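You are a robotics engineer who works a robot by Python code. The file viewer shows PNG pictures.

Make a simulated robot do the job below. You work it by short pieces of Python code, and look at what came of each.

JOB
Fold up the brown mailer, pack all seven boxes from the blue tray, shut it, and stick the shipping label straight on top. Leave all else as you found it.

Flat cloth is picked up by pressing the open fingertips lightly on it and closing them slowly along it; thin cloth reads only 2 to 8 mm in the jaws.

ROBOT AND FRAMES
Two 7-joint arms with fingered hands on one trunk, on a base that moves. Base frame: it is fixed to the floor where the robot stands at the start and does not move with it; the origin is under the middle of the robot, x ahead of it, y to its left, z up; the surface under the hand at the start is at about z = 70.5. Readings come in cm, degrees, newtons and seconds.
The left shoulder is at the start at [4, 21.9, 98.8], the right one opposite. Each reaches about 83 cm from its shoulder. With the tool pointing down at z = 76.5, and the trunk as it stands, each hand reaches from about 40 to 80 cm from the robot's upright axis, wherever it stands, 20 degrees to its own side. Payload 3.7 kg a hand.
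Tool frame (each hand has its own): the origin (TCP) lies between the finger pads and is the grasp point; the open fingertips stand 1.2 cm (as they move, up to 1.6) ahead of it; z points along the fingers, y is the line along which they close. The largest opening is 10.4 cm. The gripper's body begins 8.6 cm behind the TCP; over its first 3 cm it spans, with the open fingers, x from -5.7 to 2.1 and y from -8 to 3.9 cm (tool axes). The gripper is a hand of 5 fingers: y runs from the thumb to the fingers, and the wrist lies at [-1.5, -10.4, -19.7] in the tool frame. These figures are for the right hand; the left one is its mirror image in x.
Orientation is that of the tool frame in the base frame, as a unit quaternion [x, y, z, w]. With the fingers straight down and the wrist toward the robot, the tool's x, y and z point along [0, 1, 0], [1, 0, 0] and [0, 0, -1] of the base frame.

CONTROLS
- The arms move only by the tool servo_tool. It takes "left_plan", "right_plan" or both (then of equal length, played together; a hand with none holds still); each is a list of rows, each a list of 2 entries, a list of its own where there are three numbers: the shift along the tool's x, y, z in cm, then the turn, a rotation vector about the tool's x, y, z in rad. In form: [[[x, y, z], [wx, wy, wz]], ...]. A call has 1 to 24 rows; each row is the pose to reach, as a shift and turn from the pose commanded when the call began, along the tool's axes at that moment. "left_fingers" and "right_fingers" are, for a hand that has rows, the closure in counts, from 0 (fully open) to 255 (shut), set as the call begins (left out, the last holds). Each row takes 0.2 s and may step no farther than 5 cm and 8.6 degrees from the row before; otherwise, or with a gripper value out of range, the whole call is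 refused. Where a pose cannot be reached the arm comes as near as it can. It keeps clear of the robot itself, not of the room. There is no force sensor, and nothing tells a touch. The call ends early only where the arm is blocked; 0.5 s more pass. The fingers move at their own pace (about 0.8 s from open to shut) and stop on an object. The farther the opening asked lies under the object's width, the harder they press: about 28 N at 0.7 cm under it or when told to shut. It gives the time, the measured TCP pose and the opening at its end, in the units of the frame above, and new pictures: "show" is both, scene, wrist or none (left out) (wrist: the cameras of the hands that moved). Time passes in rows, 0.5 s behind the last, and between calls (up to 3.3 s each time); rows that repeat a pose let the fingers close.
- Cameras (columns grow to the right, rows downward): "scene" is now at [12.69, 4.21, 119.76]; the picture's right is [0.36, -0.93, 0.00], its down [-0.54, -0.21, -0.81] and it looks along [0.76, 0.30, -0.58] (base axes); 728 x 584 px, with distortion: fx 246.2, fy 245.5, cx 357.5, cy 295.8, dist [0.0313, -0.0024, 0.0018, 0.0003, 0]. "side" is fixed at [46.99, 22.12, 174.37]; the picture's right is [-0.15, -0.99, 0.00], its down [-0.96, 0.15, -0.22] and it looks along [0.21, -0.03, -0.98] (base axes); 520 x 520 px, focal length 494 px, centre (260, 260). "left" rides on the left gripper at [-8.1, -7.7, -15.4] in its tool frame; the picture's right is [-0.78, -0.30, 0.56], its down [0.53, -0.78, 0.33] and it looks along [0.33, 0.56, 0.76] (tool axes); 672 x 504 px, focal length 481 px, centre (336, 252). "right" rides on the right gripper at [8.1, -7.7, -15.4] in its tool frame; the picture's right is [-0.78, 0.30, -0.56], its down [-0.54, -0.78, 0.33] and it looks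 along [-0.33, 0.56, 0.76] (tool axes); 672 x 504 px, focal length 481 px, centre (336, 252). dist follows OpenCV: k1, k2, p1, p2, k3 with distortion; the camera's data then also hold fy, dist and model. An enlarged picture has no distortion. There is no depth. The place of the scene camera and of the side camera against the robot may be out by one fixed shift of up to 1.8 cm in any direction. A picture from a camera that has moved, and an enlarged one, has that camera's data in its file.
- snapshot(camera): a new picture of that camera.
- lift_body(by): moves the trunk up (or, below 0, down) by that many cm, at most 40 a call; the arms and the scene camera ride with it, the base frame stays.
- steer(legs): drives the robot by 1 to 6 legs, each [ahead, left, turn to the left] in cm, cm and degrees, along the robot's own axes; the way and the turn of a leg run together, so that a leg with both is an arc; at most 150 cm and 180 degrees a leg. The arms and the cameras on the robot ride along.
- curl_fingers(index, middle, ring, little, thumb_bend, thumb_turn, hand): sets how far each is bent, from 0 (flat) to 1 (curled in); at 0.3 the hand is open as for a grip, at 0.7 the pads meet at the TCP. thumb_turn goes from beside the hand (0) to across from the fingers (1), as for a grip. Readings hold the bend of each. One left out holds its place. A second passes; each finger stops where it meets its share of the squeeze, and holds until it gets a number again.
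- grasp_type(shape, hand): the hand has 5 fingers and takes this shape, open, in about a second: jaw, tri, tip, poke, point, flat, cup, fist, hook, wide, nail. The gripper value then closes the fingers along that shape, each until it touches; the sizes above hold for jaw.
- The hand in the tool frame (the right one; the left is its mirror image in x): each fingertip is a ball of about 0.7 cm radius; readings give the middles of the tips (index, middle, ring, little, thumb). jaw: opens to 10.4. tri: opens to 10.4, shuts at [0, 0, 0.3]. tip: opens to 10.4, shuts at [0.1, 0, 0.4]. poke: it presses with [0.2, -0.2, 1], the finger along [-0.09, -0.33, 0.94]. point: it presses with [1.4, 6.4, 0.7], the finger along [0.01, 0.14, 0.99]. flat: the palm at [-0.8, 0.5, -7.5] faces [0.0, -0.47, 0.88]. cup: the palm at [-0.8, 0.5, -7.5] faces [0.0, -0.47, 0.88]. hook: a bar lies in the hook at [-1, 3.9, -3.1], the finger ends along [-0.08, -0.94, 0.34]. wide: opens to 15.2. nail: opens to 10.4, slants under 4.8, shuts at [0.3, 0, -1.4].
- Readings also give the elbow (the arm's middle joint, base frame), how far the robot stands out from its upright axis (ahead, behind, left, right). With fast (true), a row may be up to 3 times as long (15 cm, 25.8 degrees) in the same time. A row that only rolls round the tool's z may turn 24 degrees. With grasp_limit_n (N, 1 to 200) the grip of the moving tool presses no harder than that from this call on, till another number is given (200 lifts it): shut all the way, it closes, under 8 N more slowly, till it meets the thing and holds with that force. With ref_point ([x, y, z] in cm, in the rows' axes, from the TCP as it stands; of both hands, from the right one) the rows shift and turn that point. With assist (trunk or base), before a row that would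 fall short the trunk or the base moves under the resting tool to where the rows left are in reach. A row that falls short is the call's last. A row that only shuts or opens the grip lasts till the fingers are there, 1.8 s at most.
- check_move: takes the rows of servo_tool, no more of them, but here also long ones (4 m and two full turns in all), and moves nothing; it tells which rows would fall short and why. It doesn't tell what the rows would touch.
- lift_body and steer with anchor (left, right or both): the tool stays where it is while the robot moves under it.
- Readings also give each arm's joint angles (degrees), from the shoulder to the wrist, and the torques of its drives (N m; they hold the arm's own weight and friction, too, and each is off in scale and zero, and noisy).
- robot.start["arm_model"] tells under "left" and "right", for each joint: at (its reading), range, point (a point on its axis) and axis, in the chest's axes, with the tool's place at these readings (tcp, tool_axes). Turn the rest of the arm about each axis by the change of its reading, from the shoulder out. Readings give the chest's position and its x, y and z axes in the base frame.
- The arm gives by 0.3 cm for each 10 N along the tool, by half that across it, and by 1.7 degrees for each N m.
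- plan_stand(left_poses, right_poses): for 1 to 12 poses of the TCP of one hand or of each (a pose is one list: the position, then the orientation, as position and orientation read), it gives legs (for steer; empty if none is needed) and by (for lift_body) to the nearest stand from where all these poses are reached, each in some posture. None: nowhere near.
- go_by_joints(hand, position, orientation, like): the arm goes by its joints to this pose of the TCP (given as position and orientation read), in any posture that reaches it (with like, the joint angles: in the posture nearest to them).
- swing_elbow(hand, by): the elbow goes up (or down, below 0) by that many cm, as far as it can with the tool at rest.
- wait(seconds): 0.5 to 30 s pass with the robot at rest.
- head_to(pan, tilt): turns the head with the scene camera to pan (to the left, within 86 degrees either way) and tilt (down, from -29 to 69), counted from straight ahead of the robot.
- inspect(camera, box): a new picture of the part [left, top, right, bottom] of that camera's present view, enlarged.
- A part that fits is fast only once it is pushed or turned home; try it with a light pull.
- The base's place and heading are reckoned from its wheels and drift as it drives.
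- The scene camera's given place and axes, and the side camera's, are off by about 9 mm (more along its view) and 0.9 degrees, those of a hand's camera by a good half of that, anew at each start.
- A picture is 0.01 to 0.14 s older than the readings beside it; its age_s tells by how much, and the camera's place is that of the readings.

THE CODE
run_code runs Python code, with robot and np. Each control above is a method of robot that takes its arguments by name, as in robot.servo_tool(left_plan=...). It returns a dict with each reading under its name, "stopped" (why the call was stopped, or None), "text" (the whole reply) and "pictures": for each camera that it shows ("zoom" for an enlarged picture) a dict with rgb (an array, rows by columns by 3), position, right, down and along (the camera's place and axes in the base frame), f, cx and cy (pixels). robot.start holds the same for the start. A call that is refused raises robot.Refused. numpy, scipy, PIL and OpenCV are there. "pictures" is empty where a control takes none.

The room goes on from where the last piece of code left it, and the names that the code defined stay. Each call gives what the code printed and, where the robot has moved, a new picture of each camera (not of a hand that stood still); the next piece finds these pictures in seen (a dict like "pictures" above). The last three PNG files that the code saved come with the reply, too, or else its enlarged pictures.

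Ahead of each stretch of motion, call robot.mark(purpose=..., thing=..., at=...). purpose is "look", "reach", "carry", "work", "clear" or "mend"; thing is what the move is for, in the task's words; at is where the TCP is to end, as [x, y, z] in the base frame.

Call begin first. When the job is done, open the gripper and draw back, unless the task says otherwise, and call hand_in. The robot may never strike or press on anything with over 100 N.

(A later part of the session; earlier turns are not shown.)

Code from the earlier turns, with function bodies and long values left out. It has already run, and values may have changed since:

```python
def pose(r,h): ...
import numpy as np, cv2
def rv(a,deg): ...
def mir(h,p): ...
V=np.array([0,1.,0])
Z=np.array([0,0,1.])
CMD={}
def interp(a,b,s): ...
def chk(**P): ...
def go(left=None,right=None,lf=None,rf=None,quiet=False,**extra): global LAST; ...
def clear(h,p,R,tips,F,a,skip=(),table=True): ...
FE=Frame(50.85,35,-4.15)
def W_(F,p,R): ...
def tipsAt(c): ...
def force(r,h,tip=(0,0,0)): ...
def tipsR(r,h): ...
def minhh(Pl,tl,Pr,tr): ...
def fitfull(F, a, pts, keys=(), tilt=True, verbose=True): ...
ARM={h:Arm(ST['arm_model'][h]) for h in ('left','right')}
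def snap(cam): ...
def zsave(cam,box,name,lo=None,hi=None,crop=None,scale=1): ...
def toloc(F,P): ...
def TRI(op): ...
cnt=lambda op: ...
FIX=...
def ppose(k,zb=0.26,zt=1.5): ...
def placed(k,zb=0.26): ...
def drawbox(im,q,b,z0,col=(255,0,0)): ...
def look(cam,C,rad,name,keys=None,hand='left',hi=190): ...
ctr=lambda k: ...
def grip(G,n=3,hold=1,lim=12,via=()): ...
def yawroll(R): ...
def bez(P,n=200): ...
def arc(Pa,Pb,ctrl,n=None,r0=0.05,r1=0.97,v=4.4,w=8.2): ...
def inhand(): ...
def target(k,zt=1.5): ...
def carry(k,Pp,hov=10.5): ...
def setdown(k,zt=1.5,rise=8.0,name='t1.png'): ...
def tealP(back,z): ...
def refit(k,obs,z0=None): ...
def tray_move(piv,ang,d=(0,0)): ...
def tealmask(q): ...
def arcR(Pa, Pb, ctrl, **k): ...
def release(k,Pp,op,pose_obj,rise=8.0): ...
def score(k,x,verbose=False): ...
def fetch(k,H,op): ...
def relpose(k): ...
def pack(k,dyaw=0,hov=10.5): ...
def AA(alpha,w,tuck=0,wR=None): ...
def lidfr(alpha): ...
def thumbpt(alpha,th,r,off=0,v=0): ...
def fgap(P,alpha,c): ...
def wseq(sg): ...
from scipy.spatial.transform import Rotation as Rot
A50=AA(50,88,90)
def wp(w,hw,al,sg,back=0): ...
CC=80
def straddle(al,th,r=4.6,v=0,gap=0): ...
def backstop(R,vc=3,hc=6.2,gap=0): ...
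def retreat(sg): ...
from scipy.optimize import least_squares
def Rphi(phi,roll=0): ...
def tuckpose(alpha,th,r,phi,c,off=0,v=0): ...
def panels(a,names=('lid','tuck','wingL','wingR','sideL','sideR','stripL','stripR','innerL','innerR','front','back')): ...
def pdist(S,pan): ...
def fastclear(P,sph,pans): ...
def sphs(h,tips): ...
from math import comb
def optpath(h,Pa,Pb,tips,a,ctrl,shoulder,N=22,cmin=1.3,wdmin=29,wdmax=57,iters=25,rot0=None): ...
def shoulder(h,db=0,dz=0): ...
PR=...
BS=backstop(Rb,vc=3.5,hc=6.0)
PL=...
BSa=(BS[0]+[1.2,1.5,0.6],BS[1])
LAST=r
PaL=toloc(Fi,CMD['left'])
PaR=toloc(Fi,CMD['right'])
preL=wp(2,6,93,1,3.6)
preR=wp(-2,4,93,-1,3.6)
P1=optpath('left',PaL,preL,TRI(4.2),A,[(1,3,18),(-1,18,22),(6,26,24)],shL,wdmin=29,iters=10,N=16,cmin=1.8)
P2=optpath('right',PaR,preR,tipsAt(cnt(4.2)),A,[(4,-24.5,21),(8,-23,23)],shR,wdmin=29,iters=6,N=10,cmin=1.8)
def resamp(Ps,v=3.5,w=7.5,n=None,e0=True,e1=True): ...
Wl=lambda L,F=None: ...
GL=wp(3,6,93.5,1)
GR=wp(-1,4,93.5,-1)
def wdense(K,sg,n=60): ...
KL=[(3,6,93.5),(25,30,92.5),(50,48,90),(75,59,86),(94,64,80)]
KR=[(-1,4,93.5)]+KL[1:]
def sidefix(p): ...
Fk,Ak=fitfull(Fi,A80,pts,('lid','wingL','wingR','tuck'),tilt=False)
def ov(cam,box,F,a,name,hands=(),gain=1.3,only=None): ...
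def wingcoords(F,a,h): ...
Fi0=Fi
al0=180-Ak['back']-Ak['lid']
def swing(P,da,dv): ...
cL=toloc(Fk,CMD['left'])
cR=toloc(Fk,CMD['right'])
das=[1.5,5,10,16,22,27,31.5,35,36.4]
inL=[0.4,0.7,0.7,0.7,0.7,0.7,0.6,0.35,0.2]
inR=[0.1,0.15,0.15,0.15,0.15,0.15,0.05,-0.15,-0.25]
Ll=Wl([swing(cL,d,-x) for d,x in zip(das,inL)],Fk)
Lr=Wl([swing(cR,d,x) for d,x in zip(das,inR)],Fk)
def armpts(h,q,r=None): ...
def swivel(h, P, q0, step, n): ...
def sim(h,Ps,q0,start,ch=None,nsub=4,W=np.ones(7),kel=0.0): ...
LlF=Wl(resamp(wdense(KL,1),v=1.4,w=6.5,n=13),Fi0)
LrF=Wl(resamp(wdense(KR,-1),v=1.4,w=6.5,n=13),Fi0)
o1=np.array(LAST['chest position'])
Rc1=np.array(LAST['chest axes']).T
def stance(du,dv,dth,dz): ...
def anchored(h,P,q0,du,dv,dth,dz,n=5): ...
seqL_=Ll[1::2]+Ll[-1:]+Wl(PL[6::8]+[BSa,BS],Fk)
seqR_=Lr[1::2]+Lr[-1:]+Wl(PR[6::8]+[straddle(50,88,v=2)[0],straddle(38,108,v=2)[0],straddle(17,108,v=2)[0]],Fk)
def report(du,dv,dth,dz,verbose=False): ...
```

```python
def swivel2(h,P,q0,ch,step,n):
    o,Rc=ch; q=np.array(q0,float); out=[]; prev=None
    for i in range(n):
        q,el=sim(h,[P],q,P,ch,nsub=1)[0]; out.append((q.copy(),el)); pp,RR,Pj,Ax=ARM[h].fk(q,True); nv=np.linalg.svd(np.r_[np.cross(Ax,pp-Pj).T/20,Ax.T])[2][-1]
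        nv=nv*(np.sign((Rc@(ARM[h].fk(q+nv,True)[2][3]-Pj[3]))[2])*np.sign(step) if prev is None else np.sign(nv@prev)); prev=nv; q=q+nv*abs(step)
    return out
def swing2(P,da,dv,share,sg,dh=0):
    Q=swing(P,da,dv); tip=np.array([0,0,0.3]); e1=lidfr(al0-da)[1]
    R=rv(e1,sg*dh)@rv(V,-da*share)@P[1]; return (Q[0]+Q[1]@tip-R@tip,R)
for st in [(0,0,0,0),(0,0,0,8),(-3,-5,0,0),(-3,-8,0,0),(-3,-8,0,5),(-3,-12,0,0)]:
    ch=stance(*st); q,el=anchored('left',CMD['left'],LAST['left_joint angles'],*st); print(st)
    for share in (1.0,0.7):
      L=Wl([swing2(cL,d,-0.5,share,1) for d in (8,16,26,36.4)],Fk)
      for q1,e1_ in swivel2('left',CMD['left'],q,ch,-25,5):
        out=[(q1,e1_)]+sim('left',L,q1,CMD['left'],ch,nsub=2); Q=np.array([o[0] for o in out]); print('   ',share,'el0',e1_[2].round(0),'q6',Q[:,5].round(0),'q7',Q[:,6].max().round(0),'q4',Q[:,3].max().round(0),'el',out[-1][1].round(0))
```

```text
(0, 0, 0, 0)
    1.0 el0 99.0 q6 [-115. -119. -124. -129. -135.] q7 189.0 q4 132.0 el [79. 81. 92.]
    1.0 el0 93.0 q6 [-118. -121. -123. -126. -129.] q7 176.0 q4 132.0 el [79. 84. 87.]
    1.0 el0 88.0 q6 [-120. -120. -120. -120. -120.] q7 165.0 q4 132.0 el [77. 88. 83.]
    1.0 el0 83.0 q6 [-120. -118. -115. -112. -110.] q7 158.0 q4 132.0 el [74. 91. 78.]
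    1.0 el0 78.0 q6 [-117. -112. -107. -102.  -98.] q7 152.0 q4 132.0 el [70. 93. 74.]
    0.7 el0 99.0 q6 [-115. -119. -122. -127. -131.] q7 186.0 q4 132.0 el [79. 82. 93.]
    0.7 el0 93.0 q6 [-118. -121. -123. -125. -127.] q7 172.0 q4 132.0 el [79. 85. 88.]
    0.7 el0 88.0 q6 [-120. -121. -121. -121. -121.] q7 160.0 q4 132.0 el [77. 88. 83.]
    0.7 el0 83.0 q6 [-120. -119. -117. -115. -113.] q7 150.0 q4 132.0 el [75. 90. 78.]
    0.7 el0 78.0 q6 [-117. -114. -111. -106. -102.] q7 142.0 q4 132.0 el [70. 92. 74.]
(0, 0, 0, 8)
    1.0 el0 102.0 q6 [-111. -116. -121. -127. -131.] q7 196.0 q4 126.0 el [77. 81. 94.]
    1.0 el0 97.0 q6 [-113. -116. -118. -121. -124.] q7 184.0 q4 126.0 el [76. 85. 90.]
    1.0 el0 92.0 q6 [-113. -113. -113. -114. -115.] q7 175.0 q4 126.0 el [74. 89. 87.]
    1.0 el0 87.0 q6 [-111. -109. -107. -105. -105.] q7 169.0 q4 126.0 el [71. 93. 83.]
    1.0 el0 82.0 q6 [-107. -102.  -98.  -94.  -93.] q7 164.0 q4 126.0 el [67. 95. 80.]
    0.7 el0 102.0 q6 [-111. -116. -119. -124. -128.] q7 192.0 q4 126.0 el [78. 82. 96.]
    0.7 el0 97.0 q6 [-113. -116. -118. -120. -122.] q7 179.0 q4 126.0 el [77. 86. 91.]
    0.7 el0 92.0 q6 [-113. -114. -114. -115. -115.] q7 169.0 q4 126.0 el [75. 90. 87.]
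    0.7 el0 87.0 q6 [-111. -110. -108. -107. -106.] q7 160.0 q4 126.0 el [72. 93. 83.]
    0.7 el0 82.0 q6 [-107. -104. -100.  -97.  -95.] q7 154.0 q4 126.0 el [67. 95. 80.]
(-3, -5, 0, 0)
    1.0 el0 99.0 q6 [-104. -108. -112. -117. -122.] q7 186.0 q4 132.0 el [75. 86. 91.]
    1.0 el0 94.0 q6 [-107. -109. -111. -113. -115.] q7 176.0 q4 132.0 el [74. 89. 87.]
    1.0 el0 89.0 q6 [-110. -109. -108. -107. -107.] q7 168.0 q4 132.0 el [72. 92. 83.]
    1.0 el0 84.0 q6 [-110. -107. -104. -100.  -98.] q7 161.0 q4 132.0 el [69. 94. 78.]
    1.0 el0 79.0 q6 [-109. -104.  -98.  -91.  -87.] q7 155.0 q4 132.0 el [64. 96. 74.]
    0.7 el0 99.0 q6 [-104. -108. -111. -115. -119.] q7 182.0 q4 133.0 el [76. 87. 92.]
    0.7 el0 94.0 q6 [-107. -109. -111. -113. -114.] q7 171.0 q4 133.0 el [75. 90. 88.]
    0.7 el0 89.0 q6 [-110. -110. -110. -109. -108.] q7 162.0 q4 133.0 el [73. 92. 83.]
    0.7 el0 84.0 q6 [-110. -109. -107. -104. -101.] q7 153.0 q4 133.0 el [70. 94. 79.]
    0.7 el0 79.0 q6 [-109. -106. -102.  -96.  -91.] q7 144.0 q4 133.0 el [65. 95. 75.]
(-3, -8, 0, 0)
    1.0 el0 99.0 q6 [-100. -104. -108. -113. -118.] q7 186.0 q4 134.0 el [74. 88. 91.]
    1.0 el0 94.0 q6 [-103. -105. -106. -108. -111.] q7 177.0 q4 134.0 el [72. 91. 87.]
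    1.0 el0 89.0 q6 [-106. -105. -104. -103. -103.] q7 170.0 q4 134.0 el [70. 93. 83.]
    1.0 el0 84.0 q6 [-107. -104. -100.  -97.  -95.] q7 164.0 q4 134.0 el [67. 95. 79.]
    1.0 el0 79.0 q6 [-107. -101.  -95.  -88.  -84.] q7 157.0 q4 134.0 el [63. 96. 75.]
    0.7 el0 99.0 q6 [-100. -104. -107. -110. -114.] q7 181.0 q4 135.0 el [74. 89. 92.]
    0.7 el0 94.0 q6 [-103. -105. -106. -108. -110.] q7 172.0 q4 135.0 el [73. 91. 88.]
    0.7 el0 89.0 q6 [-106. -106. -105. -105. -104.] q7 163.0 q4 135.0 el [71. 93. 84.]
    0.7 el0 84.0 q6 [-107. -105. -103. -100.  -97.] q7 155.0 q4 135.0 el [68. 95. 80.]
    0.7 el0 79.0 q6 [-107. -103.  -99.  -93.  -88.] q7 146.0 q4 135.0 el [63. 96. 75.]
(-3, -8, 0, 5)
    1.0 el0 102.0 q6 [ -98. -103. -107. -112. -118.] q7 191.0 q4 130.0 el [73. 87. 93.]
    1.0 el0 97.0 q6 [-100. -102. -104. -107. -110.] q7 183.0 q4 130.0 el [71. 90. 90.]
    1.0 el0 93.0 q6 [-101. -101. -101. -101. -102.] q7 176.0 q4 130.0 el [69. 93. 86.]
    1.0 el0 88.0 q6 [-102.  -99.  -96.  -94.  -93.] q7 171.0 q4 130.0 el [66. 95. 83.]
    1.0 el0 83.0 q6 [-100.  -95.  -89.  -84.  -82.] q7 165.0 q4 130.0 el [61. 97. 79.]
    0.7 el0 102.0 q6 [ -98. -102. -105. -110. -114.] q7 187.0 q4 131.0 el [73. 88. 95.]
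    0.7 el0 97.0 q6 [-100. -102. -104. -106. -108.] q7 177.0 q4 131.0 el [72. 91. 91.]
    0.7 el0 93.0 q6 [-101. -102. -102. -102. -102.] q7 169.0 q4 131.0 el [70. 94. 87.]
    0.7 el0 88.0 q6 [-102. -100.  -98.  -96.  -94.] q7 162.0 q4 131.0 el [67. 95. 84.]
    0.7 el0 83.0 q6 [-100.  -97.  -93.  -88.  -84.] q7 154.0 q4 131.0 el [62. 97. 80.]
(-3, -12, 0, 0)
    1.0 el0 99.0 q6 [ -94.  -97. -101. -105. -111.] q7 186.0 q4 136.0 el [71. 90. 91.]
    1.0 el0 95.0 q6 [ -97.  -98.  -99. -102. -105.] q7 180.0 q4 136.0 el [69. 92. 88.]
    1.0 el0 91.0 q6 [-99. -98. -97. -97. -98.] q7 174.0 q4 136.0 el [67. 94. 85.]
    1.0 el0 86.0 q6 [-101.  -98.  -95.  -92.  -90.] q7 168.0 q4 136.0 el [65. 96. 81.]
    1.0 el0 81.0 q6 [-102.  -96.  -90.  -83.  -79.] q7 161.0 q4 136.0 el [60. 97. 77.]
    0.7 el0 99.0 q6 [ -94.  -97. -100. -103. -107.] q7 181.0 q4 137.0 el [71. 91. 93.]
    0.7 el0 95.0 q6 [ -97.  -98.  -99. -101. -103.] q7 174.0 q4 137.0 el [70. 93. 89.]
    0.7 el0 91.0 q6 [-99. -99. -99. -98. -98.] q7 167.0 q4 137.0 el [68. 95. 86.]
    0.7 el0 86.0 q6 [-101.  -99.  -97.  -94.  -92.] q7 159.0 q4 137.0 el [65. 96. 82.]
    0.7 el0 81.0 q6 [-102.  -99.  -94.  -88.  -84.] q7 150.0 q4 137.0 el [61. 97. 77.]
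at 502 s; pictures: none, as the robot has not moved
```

```python
def optpath(h,Pa,Pb,tips,a,ctrl,shoulder,N=18,cmin=1.3,wdmin=29,wdmax=57,iters=12,pitch=None,x0=None):
    sph=sphs(h,tips); pans=panels(a); s=np.linspace(0,1,N); m=len(ctrl)+1
    B=np.array([[comb(m,i)*t**i*(1-t)**(m-i) for i in range(m+1)] for t in s]); rvt=Rot.from_matrix(Pb[1]@Pa[1].T).as_rotvec(); wr=mir(h,[-1.5,-10.4,-19.7])
    ca,cb=fastclear(Pa,sph,pans),fastclear(Pb,sph,pans)
    def build(x,B=B):
        C=np.vstack([Pa[0],x[:3*(m-1)].reshape(-1,3),Pb[0]]); Cr=np.vstack([np.zeros(3),x[3*(m-1):].reshape(-1,3)/20,rvt])
        return [(p,R@Pa[1]) for p,R in zip(B@C,Rot.from_rotvec(B@Cr).as_matrix())],B@C,B@Cr
    def f(x):
        Ps,p,r=build(x); out=[]
        for t,P in zip(s[1:-1],Ps[1:-1]):
            need=np.minimum(cmin,np.minimum(ca+0.12*np.linalg.norm(P[0]-Pa[0])-0.1,cb+0.2*np.linalg.norm(P[0]-Pb[0])-0.1))
            w_=P[1]@wr; wd=np.linalg.norm(P[0]+w_-shoulder); out+=list(8*np.maximum(0,need-fastclear(P,sph,pans)))+[4*max(0,wdmin-wd),4*max(0,wd-wdmax)]
            if pitch: out.append(0.8*max(0,np.interp(t,*pitch)-w_[2]))
        return np.r_[out,0.35*np.diff(p,axis=0).ravel(),0.35*20*np.diff(r,axis=0).ravel(),1.0*np.diff(p,2,axis=0).ravel(),15*np.diff(r,2,axis=0).ravel()]
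    x0=np.r_[np.ravel(ctrl),np.ravel([rvt*20*i/m for i in range(1,m)])] if x0 is None else x0
    sol=least_squares(f,x0,max_nfev=iters); t=np.linspace(0,1,80); Bd=np.array([[comb(m,i)*u**i*(1-u)**(m-i) for i in range(m+1)] for u in t]); optpath.x=sol.x
    Ps=build(sol.x,Bd)[0]; cs=np.array([fastclear(P,sph,pans) for P in Ps]); wd=[np.linalg.norm(P[0]+P[1]@wr-shoulder) for P in Ps]
    print(h,'cost',round(sol.cost,1),'clear',{n:round(float(c),2) for n,c in zip([p[0] for p in pans]+['table'],cs.min(0)) if c<2},'wd',round(min(wd),1),round(max(wd),1),'len',round(sum(np.linalg.norm(a_[0]-b_[0]) for a_,b_ in zip(Ps,Ps[1:])),1))
    return Ps
Fi=Fk
SH=0.8
eL=swing2(cL,36.4,-0.2,SH,1,0); eR=swing2(cR,36.4,-0.25,SH,-1,0)
for dh in (-6,6): print(dh,(lambda P:(P[0]+P[1]@[1.5,-10.4,-19.7]).round(1))(swing2(cL,36.4,-0.2,SH,1,dh)))
for th in (75,88,100): print(th,clear('left',*W_(Fk,*eL),tipsR(LAST,'left'),Fk,AA(50,88,th)).get('tuck'))
PL=optpath('left',eL,BSa,TRI(3.2),A50,[(-8,13,13),(-5,26,12),(12,22,8),(14,8,6)],shoulder('left',0,10),wdmin=28,wdmax=59,pitch=([0,0.12,0.4,1],[-3,0,13,12])); xL=optpath.x
print(np.array([np.r_[P[0],P[0]+P[1]@[1.5,-10.4,-19.7]] for P in PL[::8]+PL[-1:]]).round(1))
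```

```text
-6 [-23.7  11.6  10.7]
6 [-23.3   7.7  11.1]
75 None
88 (2.3, 'thumbMC')
100 (1.42, 'thumbMC')
left cost 12.8 clear {'lid': 0.34, 'wingL': 0.84, 'sideL': 1.23, 'stripL': 1.23, 'innerL': 1.27, 'front': 1.78, 'back': 0.17} wd 28.9 59.5 len 34.8
[[ -1.6  12.3  13.2 -23.6   9.6  10.9]
 [ -3.2  13.2  11.3 -25.4  14.5  13.2]
 [ -2.8  14.9  10.6 -23.7  19.6  16.9]
 [ -0.6  16.7  10.5 -19.2  24.1  20.4]
 [  2.7  17.9  10.5 -13.2  27.5  22.9]
 [  6.5  18.1  10.3  -6.7  29.7  24.1]
 [ 10.   16.9   9.8  -0.6  30.4  24.1]
 [ 12.5  14.4   8.9   4.5  29.5  23.2]
 [ 13.6  10.7   7.7   8.5  27.3  21.6]
 [ 13.2   6.4   6.2  11.2  24.2  19.6]
 [ 12.    3.1   4.8  12.8  21.3  17.6]]
at 502 s; pictures: none, as the robot has not moved
```

```python
T0=tuckpose(50,-3,5,-6,CC,1.2,2)
PR=optpath('right',eR,T0,tipsAt(cnt(3.6)),AA(50,88,-3),[(-8,-13,14),(-2,-24,20),(2,-15,30),(1,-2,31)],shoulder('right',0,10),wdmin=29,pitch=([0,0.12,0.45,1],[-3,0,13,15])); xR=optpath.x
for st in [(0,0,0,10),(0,0,0,7)]:
  ch=stance(*st)
  for h,c0,sg,tail,nsw in (('left',cL,1,PL[6::8]+[BSa,BS],3),('right',cR,-1,PR[6::8]+[T0,straddle(50,88,v=2)[0],straddle(38,108,v=2)[0],straddle(17,108,v=2)[0]],0)):
    q,el=anchored(h,CMD[h],LAST[h+'_joint angles'],*st); print(h,q.round(0),el.round(0))
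    q1,e1_=swivel2(h,CMD[h],q,ch,-25,nsw+1)[-1]
    out=[(q1,e1_)]+sim(h,Wl([swing2(c0,d,0,SH,sg) for d in (12,24,36.4)]+tail,Fk),q1,CMD[h],ch,nsub=2)
    if st[3]==10: print(np.array([np.r_[a,b] for a,b in out]).round(0))
    else: Q=np.array([a for a,b in out]); print(Q.min(0).round(0),Q.max(0).round(0))
```

```text
right cost 9.2 clear {'lid': 1.41, 'tuck': 1.27, 'wingR': 0.47} wd 29.0 44.7 len 30.4
left [  80.   37. -102.  124.   12. -110.  176.] [ 81.  86. 103.]
[[  41.   31.  -59.  124.  -17. -109.  140.   74.   89.   88.]
 [  37.   33.  -67.  124.  -32. -106.  147.   73.   91.   87.]
 [  32.   34.  -74.  121.  -46. -104.  156.   72.   93.   86.]
 [  29.   33.  -79.  113.  -60. -103.  166.   71.   94.   85.]
 [  28.   40.  -80.  121.  -52.  -97.  163.   72.   97.   86.]
 [  31.   52.  -79.  129.  -37.  -85.  160.   75.  101.   91.]
 [  39.   62.  -76.  131.  -16.  -68.  154.   77.  104.   96.]
 [  48.   68.  -76.  124.    6.  -50.  142.   78.  105.  100.]
 [  59.   67.  -80.  112.   30.  -36.  121.   79.  103.  102.]
 [  70.   61.  -89.   97.   60.  -27.   94.   81.  100.  103.]
 [  74.   53.  -93.   82.   94.  -26.   61.   81.   95.  103.]
 [  70.   44.  -86.   67.  112.  -34.   38.   81.   90.  100.]
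 [  67.   33.  -81.   53.  121.  -44.   24.   79.   85.   98.]
 [  66.   22.  -77.   37.  126.  -55.   13.   76.   80.   97.]
 [  66.   21.  -77.   34.  126.  -56.   11.   76.   79.   97.]
 [  65.   22.  -78.   40.  125.  -52.   15.   76.   80.   96.]]
right [ 55.  30. -72. 115.  -4. -90. 143.] [24. 36. 93.]
[[  55.   30.  -72.  115.   -4.  -90.  143.   24.   36.   93.]
 [  50.   32.  -77.  117.  -21.  -88.  152.   22.   37.   91.]
 [  44.   33.  -82.  115.  -37.  -86.  161.   20.   38.   89.]
 [  40.   32.  -87.  108.  -54.  -86.  172.   19.   40.   87.]
 [  44.   42.  -87.  120.  -45.  -78.  167.   16.   37.   91.]
 [  54.   53.  -85.  129.  -25.  -65.  157.   12.   34.   97.]
 [  68.   60.  -86.  131.    2.  -52.  141.   10.   33.  102.]
 [  82.   61.  -90.  126.   29.  -45.  122.   10.   32.  106.]
 [  92.   58.  -93.  120.   49.  -45.  105.   12.   32.  109.]
 [  97.   53.  -95.  114.   60.  -47.   94.   15.   32.  111.]
 [  99.   46.  -96.  110.   66.  -50.   89.   18.   32.  112.]
 [ 101.   39.  -96.  106.   70.  -53.   85.   22.   32.  113.]
 [ 103.   31.  -96.  102.   74.  -56.   82.   26.   33.  115.]
 [ 104.   22.  -96.   95.   79.  -60.   78.   31.   35.  116.]
 [ 104.   20.  -95.   94.   80.  -60.   77.   32.   35.  116.]
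 [  98.   22. -101.  101.   70.  -56.   86.   31.   34.  113.]
 [  93.   24. -105.  111.   42.  -55.  104.   30.   34.  110.]
 [  79.   25. -112.  119.   -3.  -67.  120.   29.   34.  102.]]
left [  83.   37.  -99.  126.   16. -112.  174.] [ 81.  86. 102.]
[  31.   24.  -84.   41.  -58. -112.   18.] [ 72.  69. -58. 135. 120. -33. 162.]
right [ 58.  29. -70. 117.  -1. -93. 141.] [25. 36. 91.]
[  42.   20. -109.   92.  -51.  -93.   75.] [104.  61. -70. 133.  82. -48. 168.]
at 502 s; pictures: none, as the robot has not moved
```

```python
robot.mark(purpose='work',thing='swing the mailer lid forward (room for the left wrist)',at=list(np.round(Ll[-1][0],1)))
c0L,c0R=CMD['left'],CMD['right']; m0L,m0R=pose(LAST,'left'),pose(LAST,'right')
r=robot.lift_body(by=9,anchor='both'); LAST=r
print(r['stopped'],r['chest position'],r['left_joint angles'],r['left_elbow'],r['right_joint angles'],r['right_elbow'],(pose(r,'left')[0]-m0L[0]).round(2),(pose(r,'right')[0]-m0R[0]).round(2))
if r['stopped'] is None and r['chest position'][2]>105:
    r=robot.swing_elbow(hand='left',by=float(87.0-r['left_elbow'][2])); LAST=r
    print(r['stopped'],r['chest position'],r['left_joint angles'],r['left_elbow'],(pose(r,'left')[0]-m0L[0]).round(2),(pose(r,'right')[0]-m0R[0]).round(2))
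print(r['text'][-400:])
ov('scene',[290,130,510,370],Fk,Ak,'b1.png',('left','right')); ov('side',[15,160,215,360],Fk,Ak,'b2.png',('left','right'));
```

```text
None [31.56, 80.96, 107.35] [78.3, 37.3, -97.5, 125.4, 11.3, -112.9, 173.0] [80.83, 86.25, 101.86] [56.4, 30.4, -71.5, 117.2, -3.8, -92.5, 143.0] [24.05, 35.77, 92.36] [-0.32 -0.21  0.16] [-0.07 -0.12  0.11]
None [31.55, 80.96, 107.33] [41.8, 30.1, -57.1, 125.3, -17.0, -111.3, 137.1] [74.58, 88.54, 87.01] [-0.26 -0.06  0.09] [-0.1  -0.12  0.12]
, -92.5, 143.0]
right_joint torques: [10.62, -4.77, 5.18, 2.8, -0.14, 1.82, -0.3]
right_elbow: [24.05, 35.77, 92.36]
trunk travel left (down, up): [-31.2, 16.0]
robot x, y, heading: [31.37, 81.23, -47.0]
stands out: [58.1, 39.4, 43.8, 43.2]
chest position: [31.55, 80.96, 107.33]
chest axes: [[0.6827, -0.7307, -0.0002], [0.7307, 0.6827, -0.0001], [0.0002, -0.0001, 1.0]]
head pan, tilt: [14.1, 50.1]
at 506 s; pictures: scene, side, b1.png, b2.png
```

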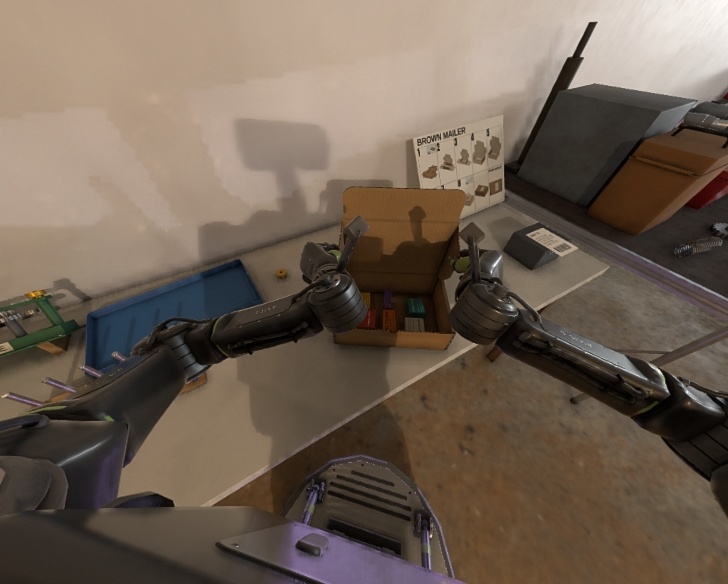

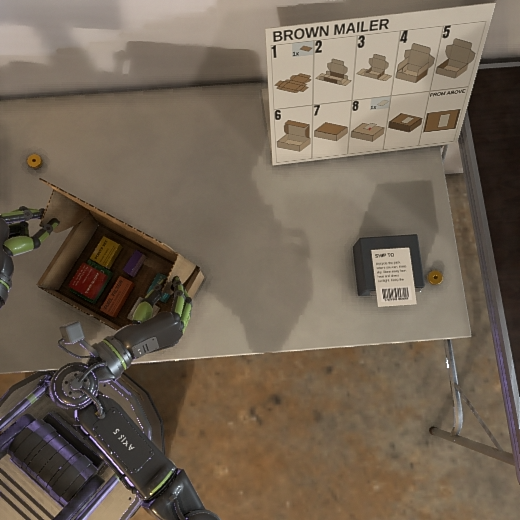

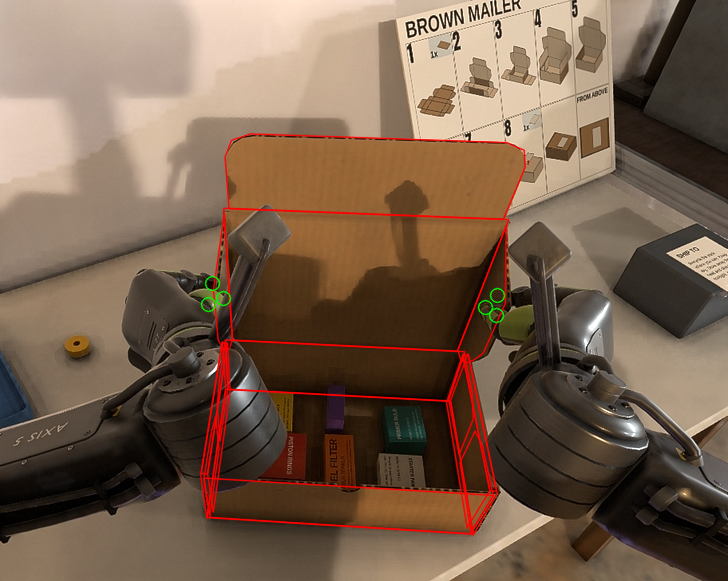

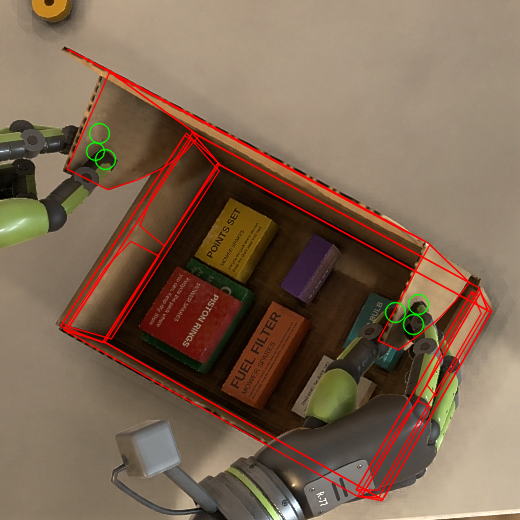

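```python
dhs=np.linspace(0,-3,len(das))
Ll=Wl([swing2(cL,d,-x,SH,1,dh) for d,x,dh in zip(das,inL,dhs)],Fk); Lr=Wl([swing2(cR,d,x,SH,-1,dh) for d,x,dh in zip(das,inR,dhs)],Fk)
res=chk(left=Ll,right=Lr)
print((Ll[-1][0]+np.array(LAST['left_fingertips'])@Ll[-1][1].T).round(1).tolist(),(Lr[-1][0]+np.array(LAST['right_fingertips'])@Lr[-1][1].T).round(1).tolist())
for h,L in (('left',Ll),('right',Lr)): print(sim(h,L,LAST[h+'_joint angles'],CMD[h])[-1])
print(clear('left',*Ll[-1],tipsR(LAST,'left'),Fk,A50),clear('right',*Lr[-1],tipsR(LAST,'right'),Fk,A50),minhh(Ll,TRI(0),Lr,tipsAt(255)))
if 'every row' in res['text']:
    robot.mark(purpose='work',thing='swing the mailer lid forward, wings inside the walls',at=list(np.round(Ll[-1][0],1)))
    r=go(left=Ll,right=Lr,quiet=True); print(r['stopped'],r['left_joint angles'],r['right_joint angles'],r['left_elbow'],r['left_fingertips'],r['right_fingertips'])
    print((pose(r,'left')[0]-Ll[-1][0]).round(2),(pose(r,'right')[0]-Lr[-1][0]).round(2),force(r,'left')[0].round(1),force(r,'right')[0].round(1))
    ov('scene',[290,170,490,370],Fk,AA(50,90,0),'b1.png',('left','right')); zd=zsave('side',[5,170,215,380],'b2.png')
```

```text
every row is in reach
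left fingertips at the last pose, as now bent (base frame): [[75.5, 57.0, 84.8], [75.5, 57.4, 83.0], [71.6, 63.3, 82.0], [71.4, 63.9, 80.9], [74.2, 56.7, 83.6]]
right fingertips at the last pose, as now bent (base frame): [[60.6, 37.3, 84.9], [60.2, 37.3, 83.1], [59.5, 36.9, 81.6], [58.2, 37.1, 80.2], [60.7, 38.7, 83.9]]
[[75.6, 56.9, 84.7], [75.6, 57.4, 82.9], [71.6, 63.2, 81.9], [71.4, 63.8, 80.8], [74.1, 56.6, 83.6]] [[60.8, 37.0, 84.8], [60.3, 37.2, 83.1], [59.7, 36.7, 81.6], [58.3, 36.9, 80.2], [60.8, 38.4, 83.8]]
(array([  29.73,   34.73,  -78.88,  115.95,  -59.48, -101.24,  163.26]), array([71.63, 94.17, 84.02]))
(array([ 41.49,  34.93, -87.11, 111.08, -52.96, -83.56, 170.73]), array([18.39, 38.63, 87.11]))
{'wingL': (-0.73, 'index'), 'sideL': (2.15, 'littleM'), 'stripL': (2.15, 'littleM'), 'tuck': (2.31, 'thumbMC')} {'wingR': (-0.82, 'middle'), 'sideR': (0.87, 'little'), 'stripR': (0.87, 'little'), 'innerR': (1.12, 'little'), 'earFR': (1.52, 'little'), 'tuck': (1.97, 'thumbMC'), 'lid': (2.31, 'index')} (6.8, 'wrist', 'wrist', 1)
TEXT: ["left joints allow a turn about the tool's z of: [160.0, -110.0]", "right joints allow a turn about the tool's z of: [130.0, -310.0]"]
None [17.2, 31.5, -64.4, 117.1, -67.2, -91.9, 158.1] [34.7, 34.7, -79.2, 112.1, -56.6, -80.1, 167.5] [67.25, 96.71, 80.97] [[-1.0, 0.8, 0.52], [0.93, 0.42, 0.39], [2.5, -0.45, -6.52], [3.71, -0.66, -6.99], [0.02, -0.84, 0.13]] [[0.64, 1.12, 0.44], [-1.11, 0.79, 0.3], [-2.63, 0.65, -0.05], [-4.18, 0.31, -1.22], [-0.03, -0.64, 0.31]]
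[0.09 0.43 0.59] [-0.48  0.15  0.4 ] [4.5 9.  4.2] [-5.7 -6.7  1.1]
at 508 s; pictures: scene, right, left, side, b1.png, b2.png
```

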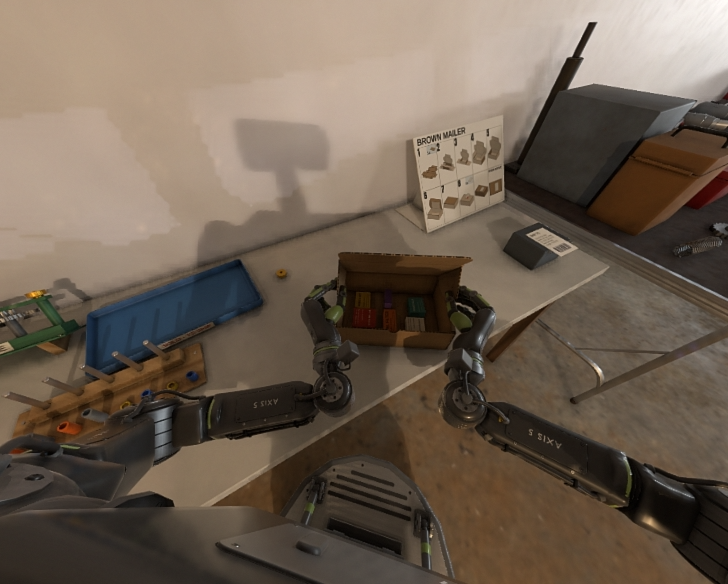

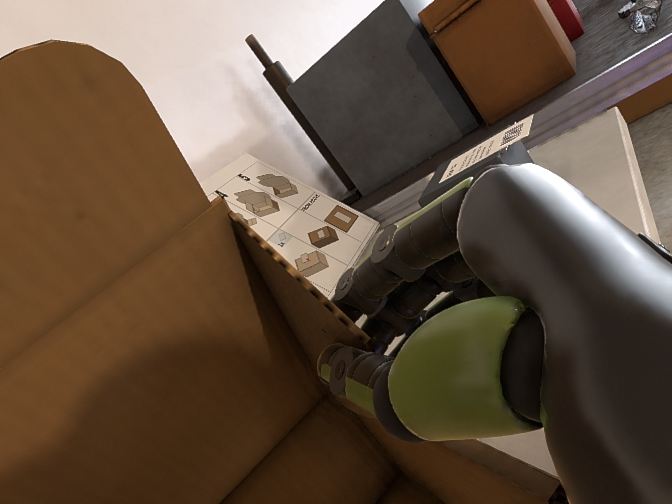

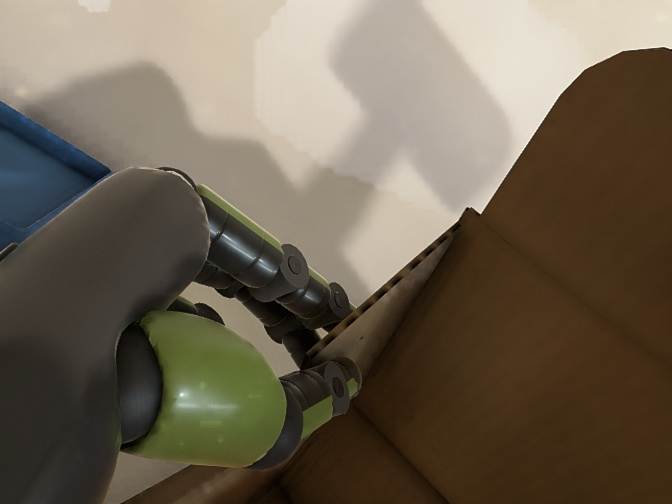

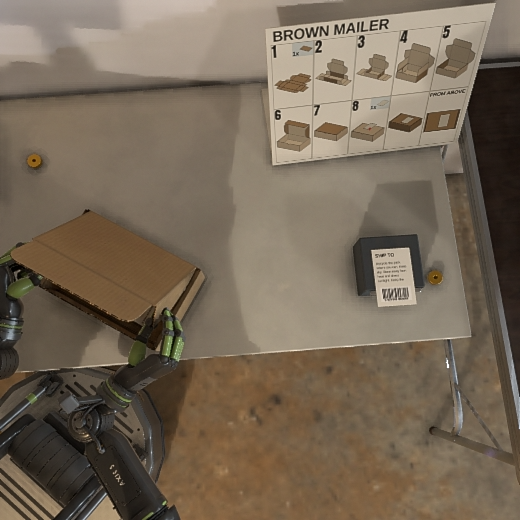

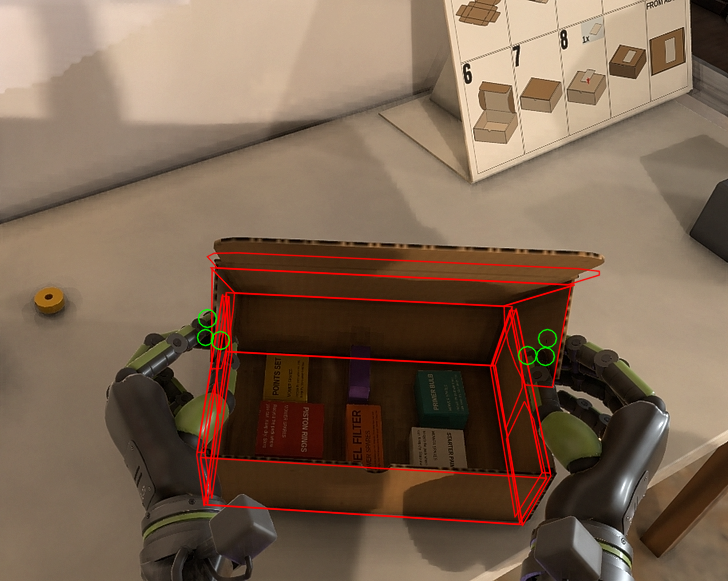

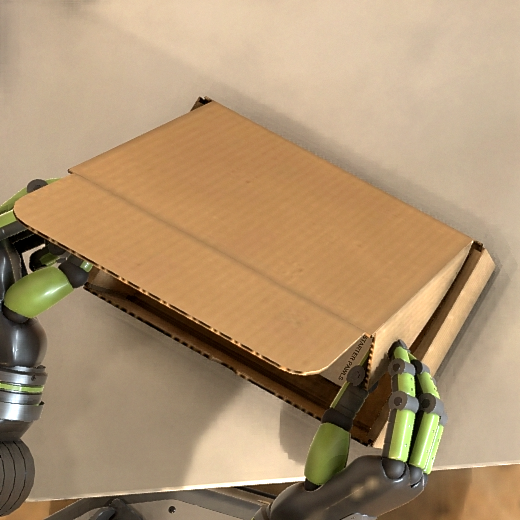

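```python
zs=zsave('scene',[320,240,480,365],'b1.png',hi=150,lo=0); zd=zsave('side',[5,190,215,360],'b2.png'); zl=snap('left'); zr=snap('right'); zsave('left',[150,300,450,504],'b3.png',lo=0,hi=130); print(zs['rgb'].shape,zd['rgb'].shape)
```

```text
(581, 728, 3) (520, 520, 3)
at 508 s; pictures: b1.png, b2.png, b3.png
```

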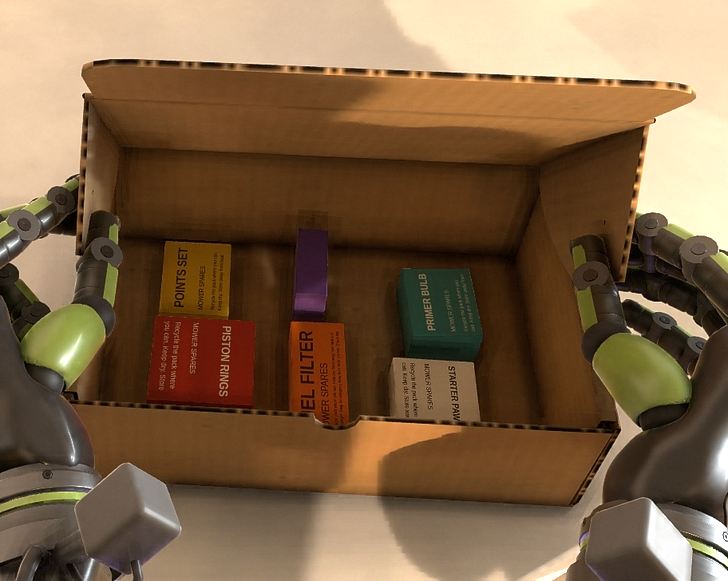

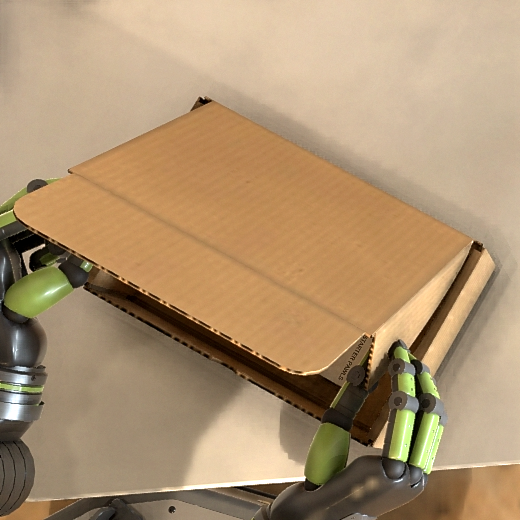

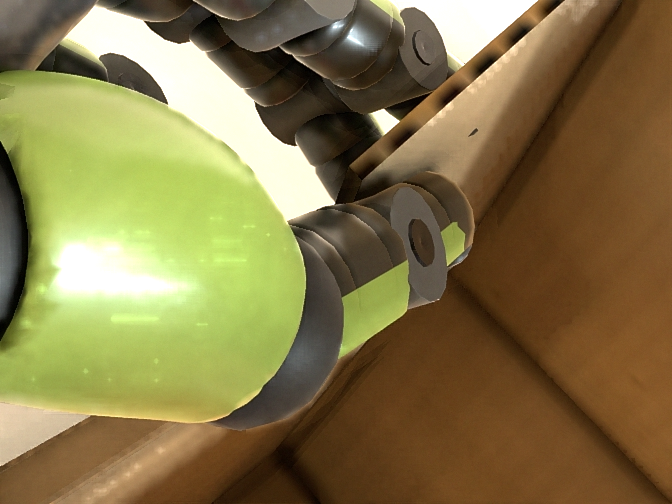

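```python
zd_=sidefix(zd)
pts=[(zs,'wingL',(33,12.25),(86,97)),(zs,'wingR',(33,-12.25),(648,123)),(zs,'wingL',(30.5,19.2),(79,250)),(zs,'wingR',(30.5,-19.2),(623,279)),(zs,'tuck',(40.9,9.7),(108,62)),(zs,'tuck',(40.9,-9.7),(655,83)),
(zs,'sideR',(-8.75,-21.25),(619,429)),(zs,'sideR',(-8.75,-13.35),(573,505)),(zs,'sideL',(-8.75,21.25),(63,397)),
(zd_,'lid',(16.55,12.25),(213,100)),(zd_,'lid',(16.55,-12.25),(474,241)),(zd_,'lid',(33.65,12.25),(68,171)),(zd_,'lid',(33.65,-12.25),(373,335)),(zd_,'sideR',(8.75,-21.25),(495,264)),(zd_,'sideL',(-8.75,21.25),(84,286)),
(zl,'lid',(33.65,12.25),(471,209)),(zl,'wingL',(30.5,19.2),(308,358)),(zr,'lid',(33.65,-12.25),(222,197)),(zr,'wingR',(30.5,-19.2),(367,342))]
Fm,Am=fitfull(Fk,AA(52,90,0),pts,('lid','wingL','wingR','tuck'),tilt=False)
print('alpha',180-Am['back']-Am['lid'],Fk.l(Fm.o))
_=fitfull(Fk,AA(52,90,0),pts,('lid','wingL','wingR','tuck','back'),tilt=False)
ov('scene',[320,240,480,365],Fm,Am,'b1.png',('left','right')); ov('side',[5,190,215,360],Fm,Am,'b2.png',('left','right')); ov('right',[0,0,672,504],Fm,Am,'b3.png',('right',))
print(wingcoords(Fm,Am,'left')[[0,1,4]],wingcoords(Fm,Am,'right'))
```

```text
{'x': 68.67, 'y': 46.26, 'th': -37.05, 'lid': 41.3, 'wingL': 88.58, 'wingR': 91.39, 'tuck': -0.51} res [0.14 0.13 0.23 0.39 0.68 0.06 0.22 0.18 0.2  0.33 0.04 0.31 0.07 1.09
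 0.09 0.18 0.07 0.55 0.49]
alpha 51.44860153718809 [ 0.23 -0.14  0.  ]
{'x': 68.62, 'y': 46.29, 'th': -37.11, 'lid': 42.6, 'wingL': 88.43, 'wingR': 91.4, 'tuck': -0.81, 'back': 86.17} res [0.12 0.15 0.21 0.43 0.69 0.04 0.22 0.18 0.21 0.37 0.1  0.37 0.05 1.03
 0.06 0.13 0.06 0.5  0.45]
[[11.76  3.64 -0.79]
 [10.38  5.03 -1.06]
 [11.23  5.23  0.26]] [[11.67  3.96 -0.21]
 [10.44  5.21 -0.56]
 [ 9.52  6.37 -1.07]
 [ 9.11  8.18 -1.72]
 [11.23  5.3   1.05]]
at 508 s; pictures: b1.png, b2.png, b3.png
```

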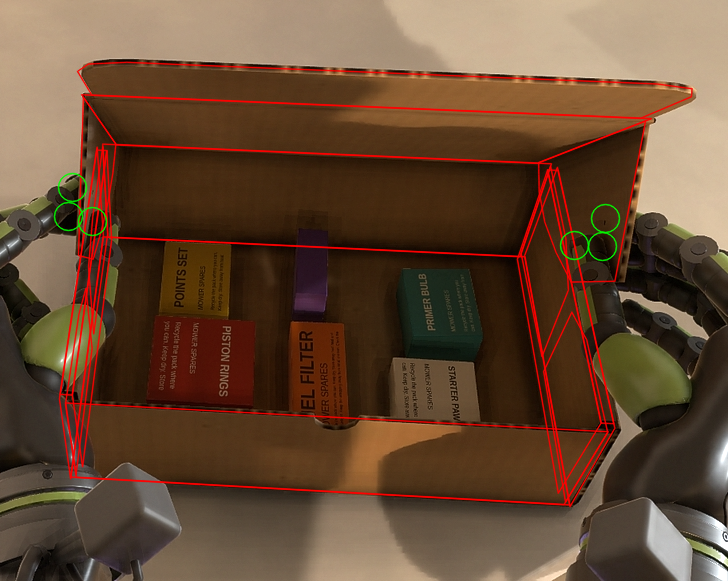

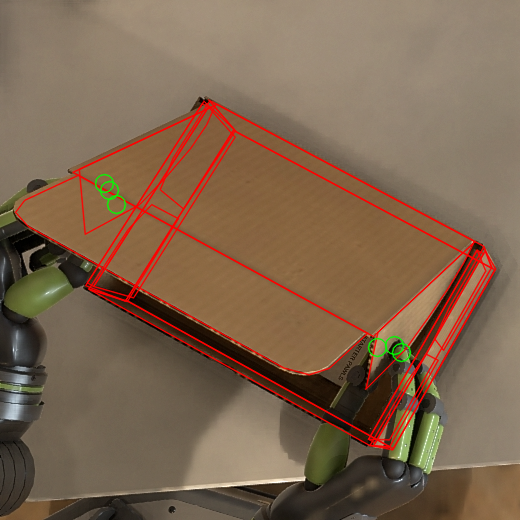

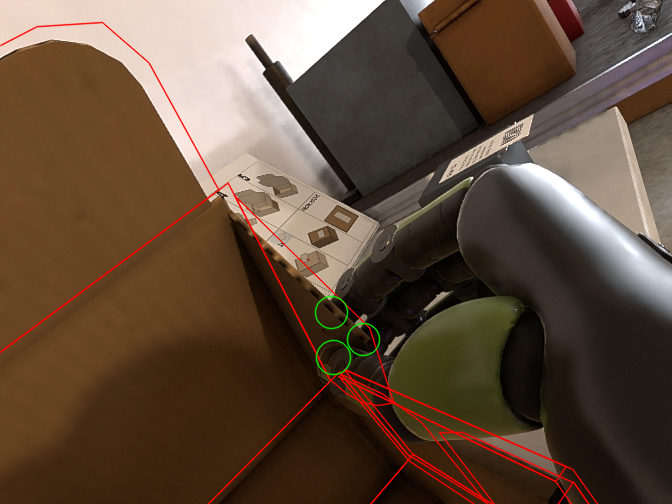

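```python
Fi=Fm; al1=180-Am['back']-Am['lid']; VT=8.0
A1=AA(al1,88,-0.5); aR=toloc(Fm,pose(LAST,'right')); aL=toloc(Fm,pose(LAST,'left'))
T0=tuckpose(al1,-0.5,4.9,-6,CC,1.2,VT)
PR=optpath('right',aR,T0,tipsAt(CC),A1,[(-9,-15,15),(-4,-25,22),(2,-12,32),(1,4,30)],shoulder('right'),wdmin=29,pitch=([0,0.12,0.45,1],[-3,0,13,15]),cmin=1.5,iters=14)
print(np.array([np.r_[P[0],P[0]+P[1]@[-1.5,-10.4,-19.7]] for P in PR[::8]+PR[-1:]]).round(1))
Lr=Wl([PR[0]]+resamp(PR,v=3.5,w=7.8)); print(len(Lr))
out=sim('right',Lr,LAST['right_joint angles'],CMD['right'],nsub=2); print(np.array([np.r_[a,b] for a,b in out[::2]]).round(0))
print(minhh([CMD['left']],tipsR(LAST,'left'),Lr,tipsAt(CC)))
```

```text
right cost 9.7 clear {'lid': 1.34, 'tuck': 1.2, 'wingR': 1.46} wd 29.0 47.3 len 33.7
[[ -2.1 -11.7  13.8 -24.2  -9.9  11.1]
 [ -2.5 -12.4  16.  -24.6 -15.   17.1]
 [ -3.2 -12.8  18.4 -24.1 -18.9  23.3]
 [ -3.9 -12.5  21.  -22.8 -20.8  29.4]
 [ -4.4 -11.1  23.8 -21.1 -20.7  35.1]
 [ -4.4  -8.7  26.5 -19.  -18.8  40. ]
 [ -3.8  -5.5  28.6 -16.7 -15.6  43.7]
 [ -2.8  -1.9  29.7 -14.3 -11.8  46.1]
 [ -1.3   1.7  29.6 -11.7  -7.7  47. ]
 [  0.3   5.2  28.2  -9.2  -3.6  46.4]
 [  1.3   7.9  26.3  -7.1  -0.2  45.3]]
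16
[[ 35.  34. -79. 112. -57. -80. 168.  17.  40.  85.]
 [ 39.  43. -79. 120. -44. -71. 161.  14.  38.  89.]
 [ 49.  53. -78. 128. -22. -60. 150.  11.  35.  94.]
 [ 65.  59. -80. 131.   9. -52. 133.  10.  33. 100.]
 [ 84.  56. -83. 128.  43. -53. 112.  13.  32. 105.]
 [ 96.  43. -83. 118.  65. -62.  98.  20.  32. 110.]
 [100.  28. -84. 105.  73. -67.  90.  28.  33. 113.]
 [100.  14. -86.  90.  75. -67.  81.  35.  37. 113.]]
(9.3, 'wrist', 'wrist', 0)
at 508 s; pictures: none, as the robot has not moved
```

```python
hL=(CMD['left'][0]+Fm.R@[0,0.3,0.15],CMD['left'][1]); Ll=[hL]*len(Lr)
res=chk(left=Ll,right=Lr)
if 'every row' in res['text']:
    robot.mark(purpose='reach',thing="mailer's front tuck flap",at=list(np.round(Lr[-1][0],1)))
    r=go(left=Ll,right=Lr,rf=CC,grasp_limit_n=10,quiet=True); print(r['stopped'],r['left_joint angles'],r['right_joint angles'],r['left_elbow'],r['left_fingertips'],r['right_fingertips'])
    print((pose(r,'left')[0]-Ll[-1][0]).round(2),(pose(r,'right')[0]-Lr[-1][0]).round(2),force(r,'left')[0].round(1),force(r,'right')[0].round(1))
    ov('scene',[320,200,500,365],Fm,Am,'b1.png',('left','right')); ov('side',[5,190,215,360],Fm,Am,'b2.png',('left','right')); ov('right',[0,0,672,504],Fm,Am,'b3.png',('right',))
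```

```text
every row is in reach
left fingertips at the last pose, as now bent (base frame): [[75.8, 57.2, 85.1], [75.7, 57.7, 83.2], [71.8, 63.5, 82.2], [71.6, 64.2, 81.0], [74.4, 57.0, 83.7]]
right fingertips at the last pose, as now bent (base frame): [[75.6, 52.0, 96.5], [74.3, 51.0, 96.1], [73.3, 49.7, 95.9], [72.0, 48.4, 96.5], [73.8, 52.5, 96.6]]
TEXT: ["left joints allow a turn about the tool's z of: [160.0, -110.0]", "right joints allow a turn about the tool's z of: [90.0, -120.0]"]
None [17.3, 31.8, -64.3, 117.4, -66.8, -91.4, 157.9] [99.3, 11.1, -86.4, 88.1, 74.8, -68.4, 78.9] [67.85, 96.79, 81.06] [[-0.78, 0.38, 0.56], [0.86, 0.07, 0.1], [2.5, -0.45, -6.52], [3.71, -0.66, -6.99], [0.02, -1.28, 0.35]] [[0.59, 4.26, 0.49], [-1.08, 4.31, 0.43], [-2.65, 4.29, 0.04], [-4.19, 4.44, -1.26], [-0.05, -4.36, 0.35]]
[0.08 0.21 0.51] [-0.09  0.28  0.13] [-1.2  3.3  4. ] [-5.3 -0.2  5.6]
at 512 s; pictures: scene, right, side, b1.png, b2.png, b3.png
```

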